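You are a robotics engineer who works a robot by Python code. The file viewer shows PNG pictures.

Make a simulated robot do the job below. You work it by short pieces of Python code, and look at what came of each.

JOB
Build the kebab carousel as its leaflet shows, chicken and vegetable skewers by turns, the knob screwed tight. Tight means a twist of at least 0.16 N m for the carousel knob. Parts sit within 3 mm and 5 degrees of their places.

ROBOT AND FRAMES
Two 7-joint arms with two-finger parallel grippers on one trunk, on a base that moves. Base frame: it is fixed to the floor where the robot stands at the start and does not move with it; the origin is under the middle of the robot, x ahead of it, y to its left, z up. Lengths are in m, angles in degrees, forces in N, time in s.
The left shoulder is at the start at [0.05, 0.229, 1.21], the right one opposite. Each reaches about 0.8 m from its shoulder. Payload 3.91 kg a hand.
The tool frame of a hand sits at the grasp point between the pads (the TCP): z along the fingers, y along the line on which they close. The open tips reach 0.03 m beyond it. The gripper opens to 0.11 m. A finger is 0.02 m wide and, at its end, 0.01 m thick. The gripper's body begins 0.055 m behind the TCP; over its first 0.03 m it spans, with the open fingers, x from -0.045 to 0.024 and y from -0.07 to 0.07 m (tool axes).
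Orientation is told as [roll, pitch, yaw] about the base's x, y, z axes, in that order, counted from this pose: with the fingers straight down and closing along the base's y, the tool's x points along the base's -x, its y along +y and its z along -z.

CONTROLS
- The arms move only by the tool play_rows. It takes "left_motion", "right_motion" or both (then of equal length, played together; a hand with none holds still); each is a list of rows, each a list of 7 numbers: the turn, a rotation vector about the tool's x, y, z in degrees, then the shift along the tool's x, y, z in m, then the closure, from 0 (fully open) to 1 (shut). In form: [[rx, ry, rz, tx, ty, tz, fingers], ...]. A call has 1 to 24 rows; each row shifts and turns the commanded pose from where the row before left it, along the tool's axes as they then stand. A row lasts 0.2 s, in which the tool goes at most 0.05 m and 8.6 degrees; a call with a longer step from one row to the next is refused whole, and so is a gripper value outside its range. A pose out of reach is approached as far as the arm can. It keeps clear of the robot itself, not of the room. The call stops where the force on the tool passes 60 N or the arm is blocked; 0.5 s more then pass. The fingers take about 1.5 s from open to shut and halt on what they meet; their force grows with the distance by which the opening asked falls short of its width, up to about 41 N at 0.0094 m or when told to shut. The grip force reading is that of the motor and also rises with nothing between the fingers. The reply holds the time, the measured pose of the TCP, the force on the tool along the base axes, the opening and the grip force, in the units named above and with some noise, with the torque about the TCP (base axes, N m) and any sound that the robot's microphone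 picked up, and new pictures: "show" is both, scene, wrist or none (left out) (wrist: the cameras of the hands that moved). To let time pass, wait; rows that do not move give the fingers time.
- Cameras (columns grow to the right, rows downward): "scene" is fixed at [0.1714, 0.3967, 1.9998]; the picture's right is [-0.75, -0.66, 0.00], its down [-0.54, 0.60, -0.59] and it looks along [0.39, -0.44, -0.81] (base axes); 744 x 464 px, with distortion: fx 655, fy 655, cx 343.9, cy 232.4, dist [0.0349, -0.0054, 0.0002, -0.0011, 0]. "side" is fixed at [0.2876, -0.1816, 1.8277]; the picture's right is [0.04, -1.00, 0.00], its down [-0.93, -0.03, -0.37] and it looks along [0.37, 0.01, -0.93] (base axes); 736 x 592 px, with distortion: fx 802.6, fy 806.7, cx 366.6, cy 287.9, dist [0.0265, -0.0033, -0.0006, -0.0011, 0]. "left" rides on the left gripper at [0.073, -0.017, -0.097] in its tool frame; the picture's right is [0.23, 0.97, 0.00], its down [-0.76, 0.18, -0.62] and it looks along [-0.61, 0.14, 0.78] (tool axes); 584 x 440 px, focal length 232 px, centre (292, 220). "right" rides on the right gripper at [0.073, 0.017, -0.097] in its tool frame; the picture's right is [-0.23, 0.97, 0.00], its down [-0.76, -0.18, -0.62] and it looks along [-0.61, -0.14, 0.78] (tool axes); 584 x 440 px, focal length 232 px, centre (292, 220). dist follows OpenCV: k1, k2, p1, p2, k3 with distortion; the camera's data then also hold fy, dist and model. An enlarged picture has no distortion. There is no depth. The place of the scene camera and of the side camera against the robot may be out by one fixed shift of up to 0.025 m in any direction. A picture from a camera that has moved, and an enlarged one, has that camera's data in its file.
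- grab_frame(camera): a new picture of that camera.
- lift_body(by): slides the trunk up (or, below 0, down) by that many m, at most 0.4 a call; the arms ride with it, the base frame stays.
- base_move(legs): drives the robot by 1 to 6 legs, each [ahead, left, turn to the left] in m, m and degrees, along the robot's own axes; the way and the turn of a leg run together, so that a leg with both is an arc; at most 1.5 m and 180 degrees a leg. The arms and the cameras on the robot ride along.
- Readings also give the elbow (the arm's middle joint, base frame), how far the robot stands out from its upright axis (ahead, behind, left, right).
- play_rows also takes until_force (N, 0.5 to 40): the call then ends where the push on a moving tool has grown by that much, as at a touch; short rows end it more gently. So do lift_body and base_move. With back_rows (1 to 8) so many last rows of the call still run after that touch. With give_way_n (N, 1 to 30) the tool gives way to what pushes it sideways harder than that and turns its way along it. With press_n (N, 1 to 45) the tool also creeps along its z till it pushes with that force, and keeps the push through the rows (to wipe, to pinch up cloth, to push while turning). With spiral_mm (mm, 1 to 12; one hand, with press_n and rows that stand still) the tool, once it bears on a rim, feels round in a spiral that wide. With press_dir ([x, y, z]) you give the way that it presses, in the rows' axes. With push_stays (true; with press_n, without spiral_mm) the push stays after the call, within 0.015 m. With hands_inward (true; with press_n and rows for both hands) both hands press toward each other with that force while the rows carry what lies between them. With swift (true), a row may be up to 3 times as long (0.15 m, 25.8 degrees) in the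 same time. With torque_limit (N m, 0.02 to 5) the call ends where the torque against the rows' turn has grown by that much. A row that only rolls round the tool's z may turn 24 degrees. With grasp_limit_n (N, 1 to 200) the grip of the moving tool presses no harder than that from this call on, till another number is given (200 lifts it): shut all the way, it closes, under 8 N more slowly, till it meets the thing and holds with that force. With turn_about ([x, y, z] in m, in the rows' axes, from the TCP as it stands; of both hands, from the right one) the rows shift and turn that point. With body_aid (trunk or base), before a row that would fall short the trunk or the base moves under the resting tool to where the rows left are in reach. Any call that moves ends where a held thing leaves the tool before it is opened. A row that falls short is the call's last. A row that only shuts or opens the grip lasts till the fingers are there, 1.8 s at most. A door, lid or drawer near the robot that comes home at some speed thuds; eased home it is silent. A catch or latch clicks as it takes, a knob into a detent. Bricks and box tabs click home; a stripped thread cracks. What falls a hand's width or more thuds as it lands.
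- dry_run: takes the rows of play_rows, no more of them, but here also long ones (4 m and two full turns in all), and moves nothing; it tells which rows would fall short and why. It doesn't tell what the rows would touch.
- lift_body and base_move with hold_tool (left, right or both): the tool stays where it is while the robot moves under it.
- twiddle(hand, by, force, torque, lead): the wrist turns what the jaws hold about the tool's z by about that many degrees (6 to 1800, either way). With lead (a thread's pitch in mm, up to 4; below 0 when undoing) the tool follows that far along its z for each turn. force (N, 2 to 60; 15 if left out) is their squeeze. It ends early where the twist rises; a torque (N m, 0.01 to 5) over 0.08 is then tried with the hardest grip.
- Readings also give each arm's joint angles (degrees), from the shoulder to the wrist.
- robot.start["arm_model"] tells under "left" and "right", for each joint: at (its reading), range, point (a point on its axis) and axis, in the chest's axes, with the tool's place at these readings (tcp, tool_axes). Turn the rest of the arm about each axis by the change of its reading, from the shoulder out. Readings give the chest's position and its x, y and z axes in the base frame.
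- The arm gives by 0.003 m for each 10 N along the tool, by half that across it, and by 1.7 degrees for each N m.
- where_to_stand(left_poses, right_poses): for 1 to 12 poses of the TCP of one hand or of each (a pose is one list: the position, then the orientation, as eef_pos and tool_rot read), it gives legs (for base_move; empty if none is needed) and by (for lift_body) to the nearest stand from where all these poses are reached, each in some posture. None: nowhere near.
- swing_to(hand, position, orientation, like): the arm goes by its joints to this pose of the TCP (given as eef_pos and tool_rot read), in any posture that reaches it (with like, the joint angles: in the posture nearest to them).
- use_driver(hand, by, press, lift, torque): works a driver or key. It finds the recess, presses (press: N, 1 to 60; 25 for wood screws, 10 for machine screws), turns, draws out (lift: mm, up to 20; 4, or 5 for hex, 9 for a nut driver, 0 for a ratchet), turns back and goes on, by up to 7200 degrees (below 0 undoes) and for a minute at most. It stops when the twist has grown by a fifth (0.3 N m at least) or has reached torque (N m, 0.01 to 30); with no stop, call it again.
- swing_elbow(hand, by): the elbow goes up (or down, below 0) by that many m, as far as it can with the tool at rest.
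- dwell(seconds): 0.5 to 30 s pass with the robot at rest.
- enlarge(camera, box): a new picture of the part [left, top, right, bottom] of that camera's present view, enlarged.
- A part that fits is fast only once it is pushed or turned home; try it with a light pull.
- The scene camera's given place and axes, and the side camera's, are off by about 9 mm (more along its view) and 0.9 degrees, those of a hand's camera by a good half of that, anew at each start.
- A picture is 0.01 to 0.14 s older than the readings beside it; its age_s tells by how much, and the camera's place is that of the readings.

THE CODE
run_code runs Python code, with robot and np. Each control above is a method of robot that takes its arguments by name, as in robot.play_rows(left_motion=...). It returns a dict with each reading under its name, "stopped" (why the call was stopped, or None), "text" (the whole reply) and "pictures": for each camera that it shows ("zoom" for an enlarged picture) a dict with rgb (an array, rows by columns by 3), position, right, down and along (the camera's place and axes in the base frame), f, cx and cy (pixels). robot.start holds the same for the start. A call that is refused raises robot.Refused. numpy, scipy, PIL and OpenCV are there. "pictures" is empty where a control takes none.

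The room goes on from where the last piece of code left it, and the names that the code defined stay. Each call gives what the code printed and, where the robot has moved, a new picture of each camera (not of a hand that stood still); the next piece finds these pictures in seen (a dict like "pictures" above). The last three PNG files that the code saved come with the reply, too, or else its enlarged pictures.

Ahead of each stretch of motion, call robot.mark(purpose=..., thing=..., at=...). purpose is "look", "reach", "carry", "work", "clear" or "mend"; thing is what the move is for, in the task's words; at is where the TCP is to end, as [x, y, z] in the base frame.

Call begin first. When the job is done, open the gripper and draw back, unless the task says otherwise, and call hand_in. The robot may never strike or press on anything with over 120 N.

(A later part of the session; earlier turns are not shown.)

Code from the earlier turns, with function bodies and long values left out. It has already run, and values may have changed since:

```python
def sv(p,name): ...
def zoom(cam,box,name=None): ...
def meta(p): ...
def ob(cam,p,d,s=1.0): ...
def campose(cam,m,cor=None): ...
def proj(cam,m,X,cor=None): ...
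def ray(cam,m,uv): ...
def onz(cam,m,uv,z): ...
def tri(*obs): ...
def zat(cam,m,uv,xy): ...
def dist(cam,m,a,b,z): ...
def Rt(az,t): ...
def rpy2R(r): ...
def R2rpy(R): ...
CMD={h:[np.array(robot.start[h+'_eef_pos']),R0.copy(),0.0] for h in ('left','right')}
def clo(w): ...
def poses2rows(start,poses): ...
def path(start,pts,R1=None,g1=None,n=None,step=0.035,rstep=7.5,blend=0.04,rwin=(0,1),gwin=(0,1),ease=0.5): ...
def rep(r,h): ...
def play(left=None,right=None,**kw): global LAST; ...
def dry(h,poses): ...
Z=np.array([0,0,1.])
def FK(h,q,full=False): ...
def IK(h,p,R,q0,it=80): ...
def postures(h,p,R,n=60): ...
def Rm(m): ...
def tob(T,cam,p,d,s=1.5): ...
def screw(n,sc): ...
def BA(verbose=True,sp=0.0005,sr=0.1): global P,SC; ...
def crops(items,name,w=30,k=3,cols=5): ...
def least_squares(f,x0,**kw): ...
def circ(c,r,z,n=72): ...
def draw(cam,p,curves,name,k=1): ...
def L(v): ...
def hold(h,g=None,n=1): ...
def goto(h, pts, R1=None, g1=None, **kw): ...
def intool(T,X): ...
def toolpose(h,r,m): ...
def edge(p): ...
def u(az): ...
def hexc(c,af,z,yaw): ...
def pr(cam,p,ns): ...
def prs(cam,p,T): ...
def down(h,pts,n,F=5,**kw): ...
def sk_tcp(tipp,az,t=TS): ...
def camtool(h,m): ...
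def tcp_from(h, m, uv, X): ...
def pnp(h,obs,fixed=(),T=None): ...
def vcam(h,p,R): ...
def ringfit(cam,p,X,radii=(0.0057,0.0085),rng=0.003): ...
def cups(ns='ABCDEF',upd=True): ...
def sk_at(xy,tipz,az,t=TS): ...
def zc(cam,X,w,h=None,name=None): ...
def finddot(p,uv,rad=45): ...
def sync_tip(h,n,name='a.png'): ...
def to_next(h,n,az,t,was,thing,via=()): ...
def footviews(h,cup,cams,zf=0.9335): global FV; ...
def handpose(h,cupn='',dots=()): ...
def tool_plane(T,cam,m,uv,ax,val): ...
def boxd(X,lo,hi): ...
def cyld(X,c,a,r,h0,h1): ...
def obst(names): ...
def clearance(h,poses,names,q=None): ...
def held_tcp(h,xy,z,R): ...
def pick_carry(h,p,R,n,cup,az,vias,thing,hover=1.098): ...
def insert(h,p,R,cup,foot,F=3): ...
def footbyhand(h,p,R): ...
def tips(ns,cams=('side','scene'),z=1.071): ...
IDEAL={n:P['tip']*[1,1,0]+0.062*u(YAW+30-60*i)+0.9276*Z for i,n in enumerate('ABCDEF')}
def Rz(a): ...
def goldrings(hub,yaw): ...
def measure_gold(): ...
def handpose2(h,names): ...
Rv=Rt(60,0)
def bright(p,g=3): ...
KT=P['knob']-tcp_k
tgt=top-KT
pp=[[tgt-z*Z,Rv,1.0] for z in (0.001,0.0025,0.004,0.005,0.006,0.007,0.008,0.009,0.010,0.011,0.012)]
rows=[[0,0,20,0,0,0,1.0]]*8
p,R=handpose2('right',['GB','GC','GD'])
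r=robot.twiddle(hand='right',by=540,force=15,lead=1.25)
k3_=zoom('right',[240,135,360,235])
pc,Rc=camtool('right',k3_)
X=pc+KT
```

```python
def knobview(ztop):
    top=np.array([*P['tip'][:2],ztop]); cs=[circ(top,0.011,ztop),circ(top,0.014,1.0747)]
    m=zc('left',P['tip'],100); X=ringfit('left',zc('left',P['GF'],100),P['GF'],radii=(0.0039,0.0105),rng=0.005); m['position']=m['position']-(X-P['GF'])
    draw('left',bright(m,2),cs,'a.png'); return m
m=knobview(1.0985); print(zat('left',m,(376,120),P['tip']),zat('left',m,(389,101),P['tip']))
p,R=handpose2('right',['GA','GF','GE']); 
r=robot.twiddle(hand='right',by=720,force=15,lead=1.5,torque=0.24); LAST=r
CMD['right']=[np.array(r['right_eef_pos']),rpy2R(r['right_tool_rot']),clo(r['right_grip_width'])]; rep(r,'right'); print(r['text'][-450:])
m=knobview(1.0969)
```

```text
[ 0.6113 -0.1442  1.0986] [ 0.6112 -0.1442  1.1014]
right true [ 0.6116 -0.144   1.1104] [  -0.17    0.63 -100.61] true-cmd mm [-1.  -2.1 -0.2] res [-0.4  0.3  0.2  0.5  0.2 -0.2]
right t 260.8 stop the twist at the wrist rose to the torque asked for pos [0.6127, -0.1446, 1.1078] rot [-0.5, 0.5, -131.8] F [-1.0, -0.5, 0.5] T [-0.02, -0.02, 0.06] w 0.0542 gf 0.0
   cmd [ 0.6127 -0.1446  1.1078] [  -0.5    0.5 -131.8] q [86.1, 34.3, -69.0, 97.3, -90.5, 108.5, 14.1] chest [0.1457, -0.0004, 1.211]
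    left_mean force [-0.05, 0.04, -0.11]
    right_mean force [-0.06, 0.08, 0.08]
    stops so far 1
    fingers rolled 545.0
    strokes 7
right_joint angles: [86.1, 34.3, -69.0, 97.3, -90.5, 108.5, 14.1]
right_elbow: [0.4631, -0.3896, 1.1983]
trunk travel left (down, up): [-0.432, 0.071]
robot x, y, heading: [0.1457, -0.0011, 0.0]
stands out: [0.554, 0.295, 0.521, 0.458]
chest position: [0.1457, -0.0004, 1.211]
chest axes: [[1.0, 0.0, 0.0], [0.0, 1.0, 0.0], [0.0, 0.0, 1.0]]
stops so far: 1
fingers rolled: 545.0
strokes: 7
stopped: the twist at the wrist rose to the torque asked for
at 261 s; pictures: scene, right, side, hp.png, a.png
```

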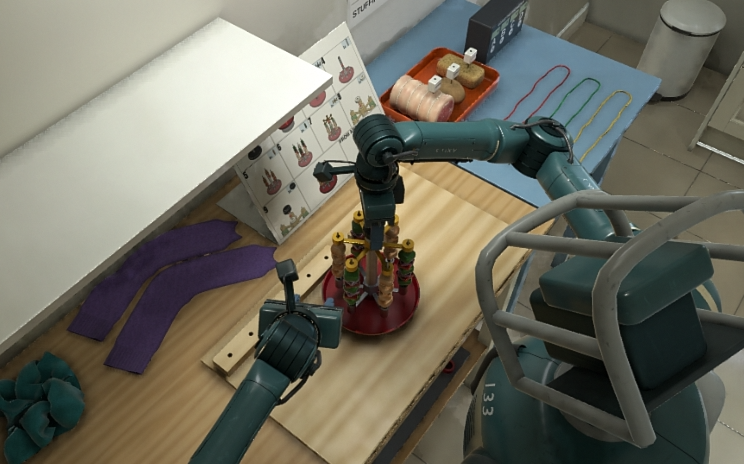

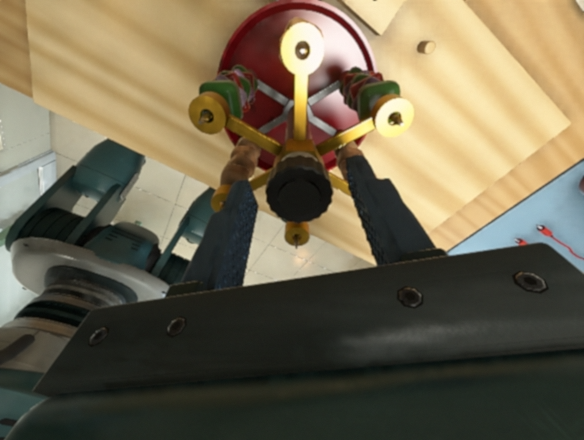

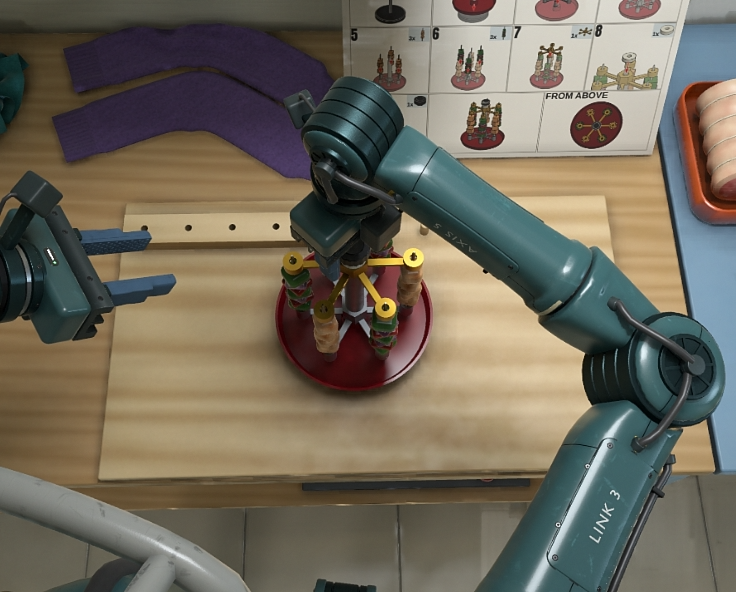

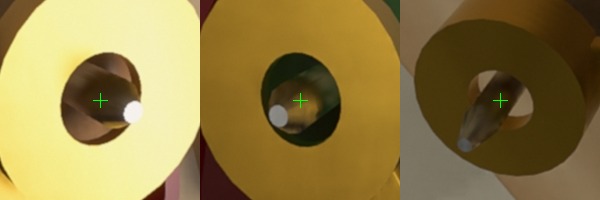

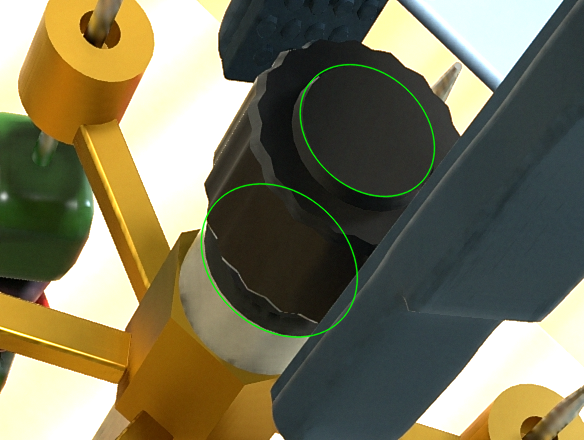

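```python
p0=CMD['right'][0]; end=np.array([0.58,-0.36,1.17])
robot.mark(purpose='clear',thing='carousel knob',at=L(end))
pp=path(CMD['right'],[p0+0.065*Z,end],Rt(48,20),blend=0.025,rwin=(0.3,1),ease=1,step=0.036)
rr=dry('right',pp); play(right=pp)
measure_gold()
tp_=P['tip']
cs=[circ(tp_,0.011,1.0969),circ(tp_,0.095,0.8993)]+[IDEAL[n]*[1,1,0]+1.0718*Z for n in 'ABCDEF']+[circ(IDEAL[n],0.0085,0.9026) for n in 'ABCDEF']
zs=zoom('side',[265,185,445,400]); draw('side',zs,cs,'a.png',2)
ss=zoom('scene',[315,200,430,345]); draw('scene',ss,cs,'b.png',2)
zoom('left',[255,0,465,200],'c.png');
```

```text
every row is in reach
right t 263.7 stop None pos [0.5786, -0.3579, 1.1704] rot [0.2, 19.7, -131.9] F [0.0, -0.6, -0.3] T [-0.02, 0.0, 0.01] w 0.0542 gf 0.0
   cmd [ 0.58 -0.36  1.17] [   0.   20. -132.] q [100.8, 76.3, -76.9, 103.7, -75.3, 93.2, -17.2] chest [0.1457, -0.0004, 1.2111]
    right joints allow a turn about the tool's z of [190.0, -150.0]
    stops so far 1
A [ 0.6628 -0.1096  1.0585] [-0.3  0.3  0.2]
B [ 0.6672 -0.1714  1.0586] [0.3 0.4 0.3]
C [ 0.6161 -0.2062  1.0586] [ 0.9 -0.2  0.3]
D [ 0.5602 -0.1791  1.0591] [ 0.5 -0.7  0.8]
E [ 0.5557 -0.1173  1.059 ] [-0.2 -0.9  0.7]
F [ 0.607  -0.0825  1.0588] [-0.6 -0.3  0.5]
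at 264 s; pictures: scene, right, side, a.png, b.png, c.png
```

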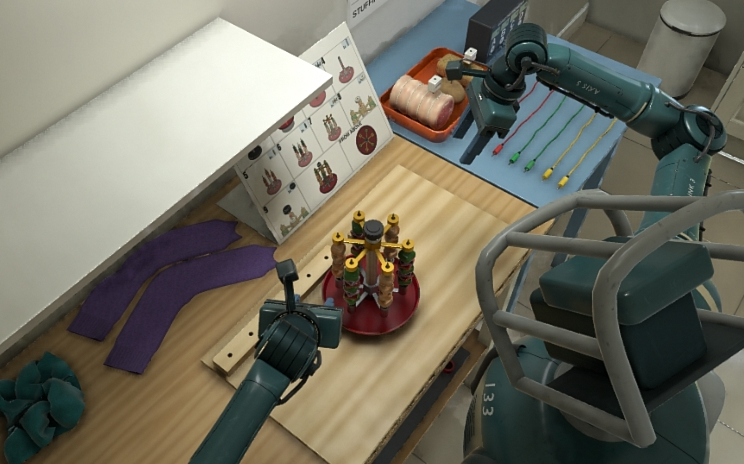

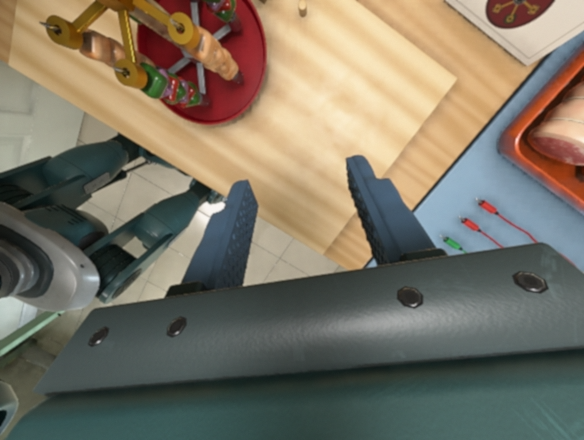

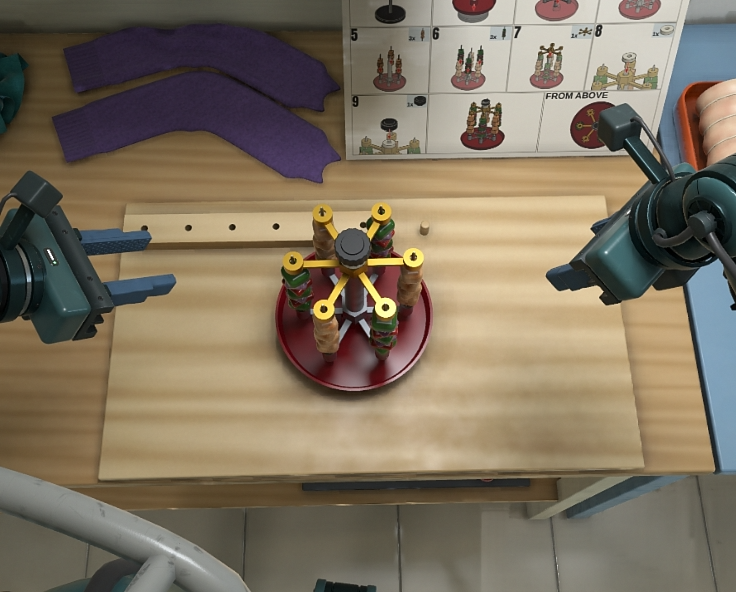

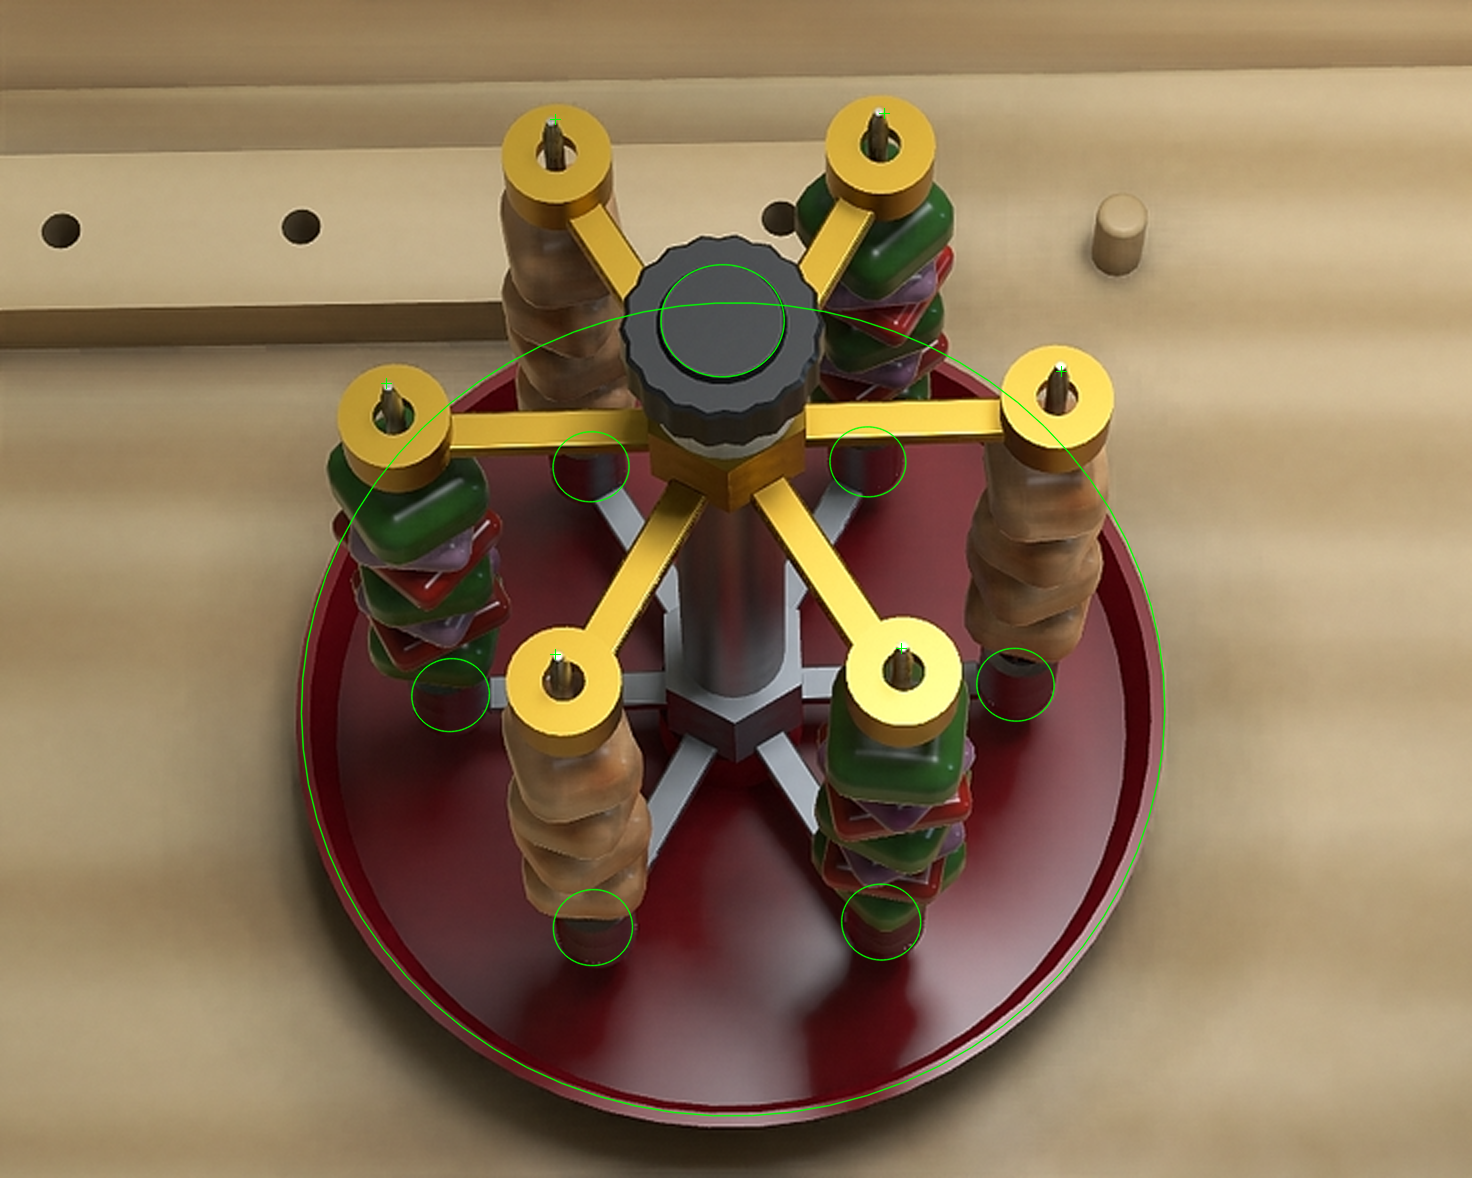

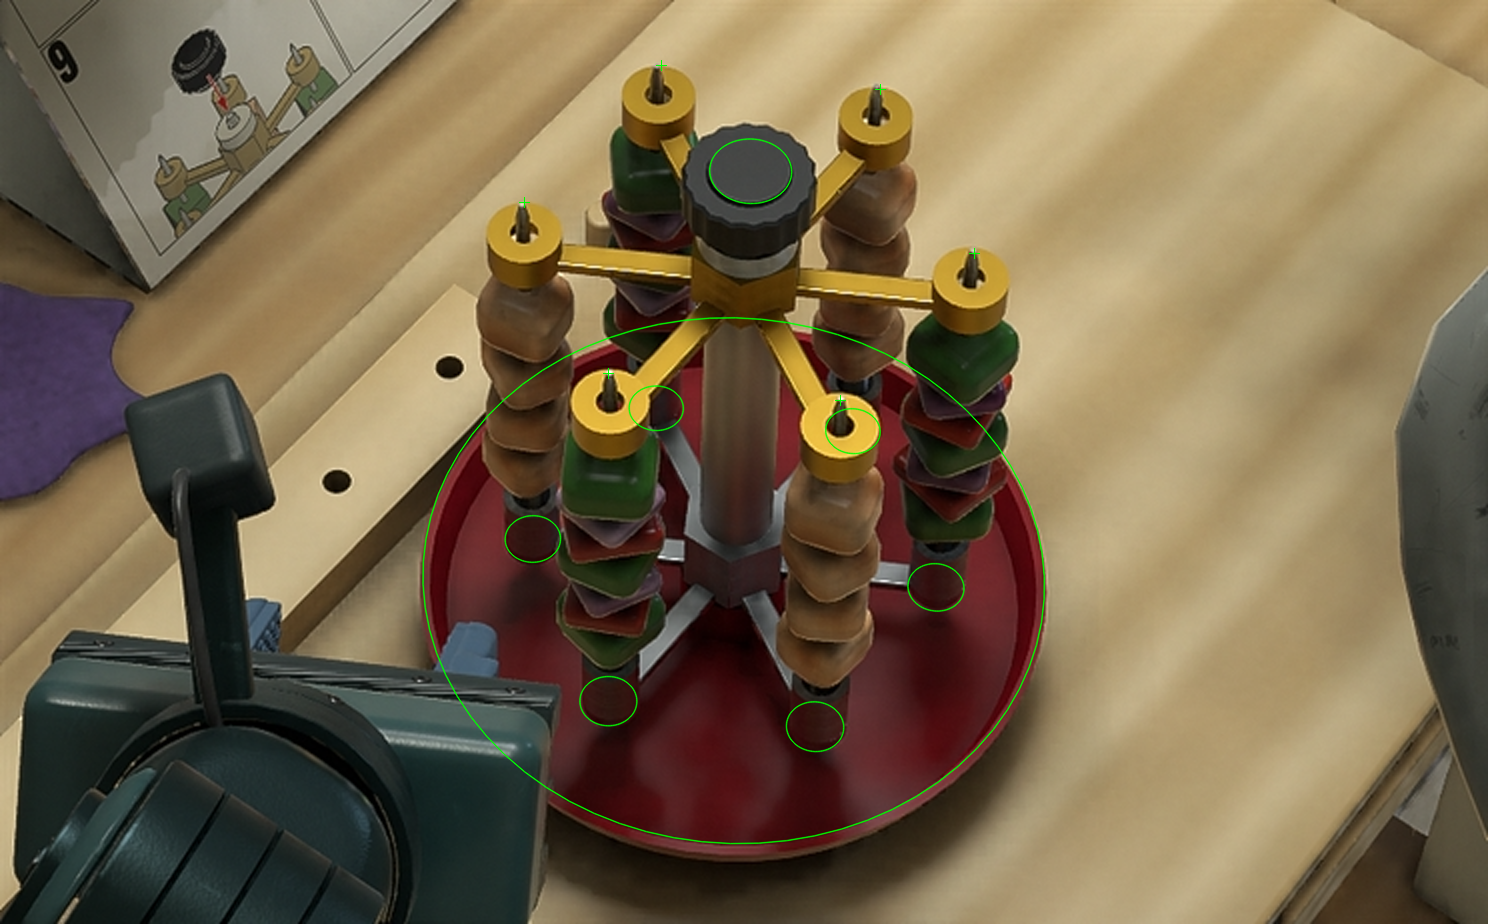

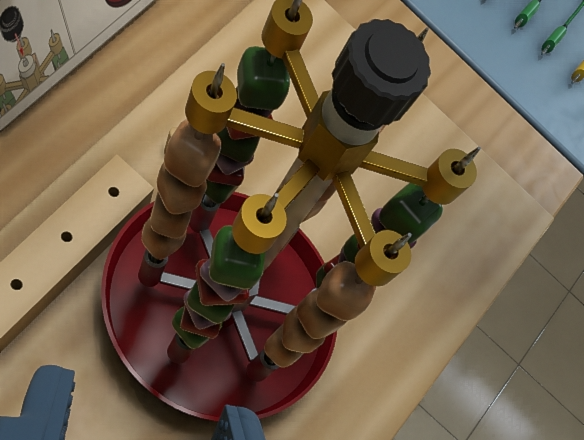

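Request:
hand_in()

```text
Handed in.
```

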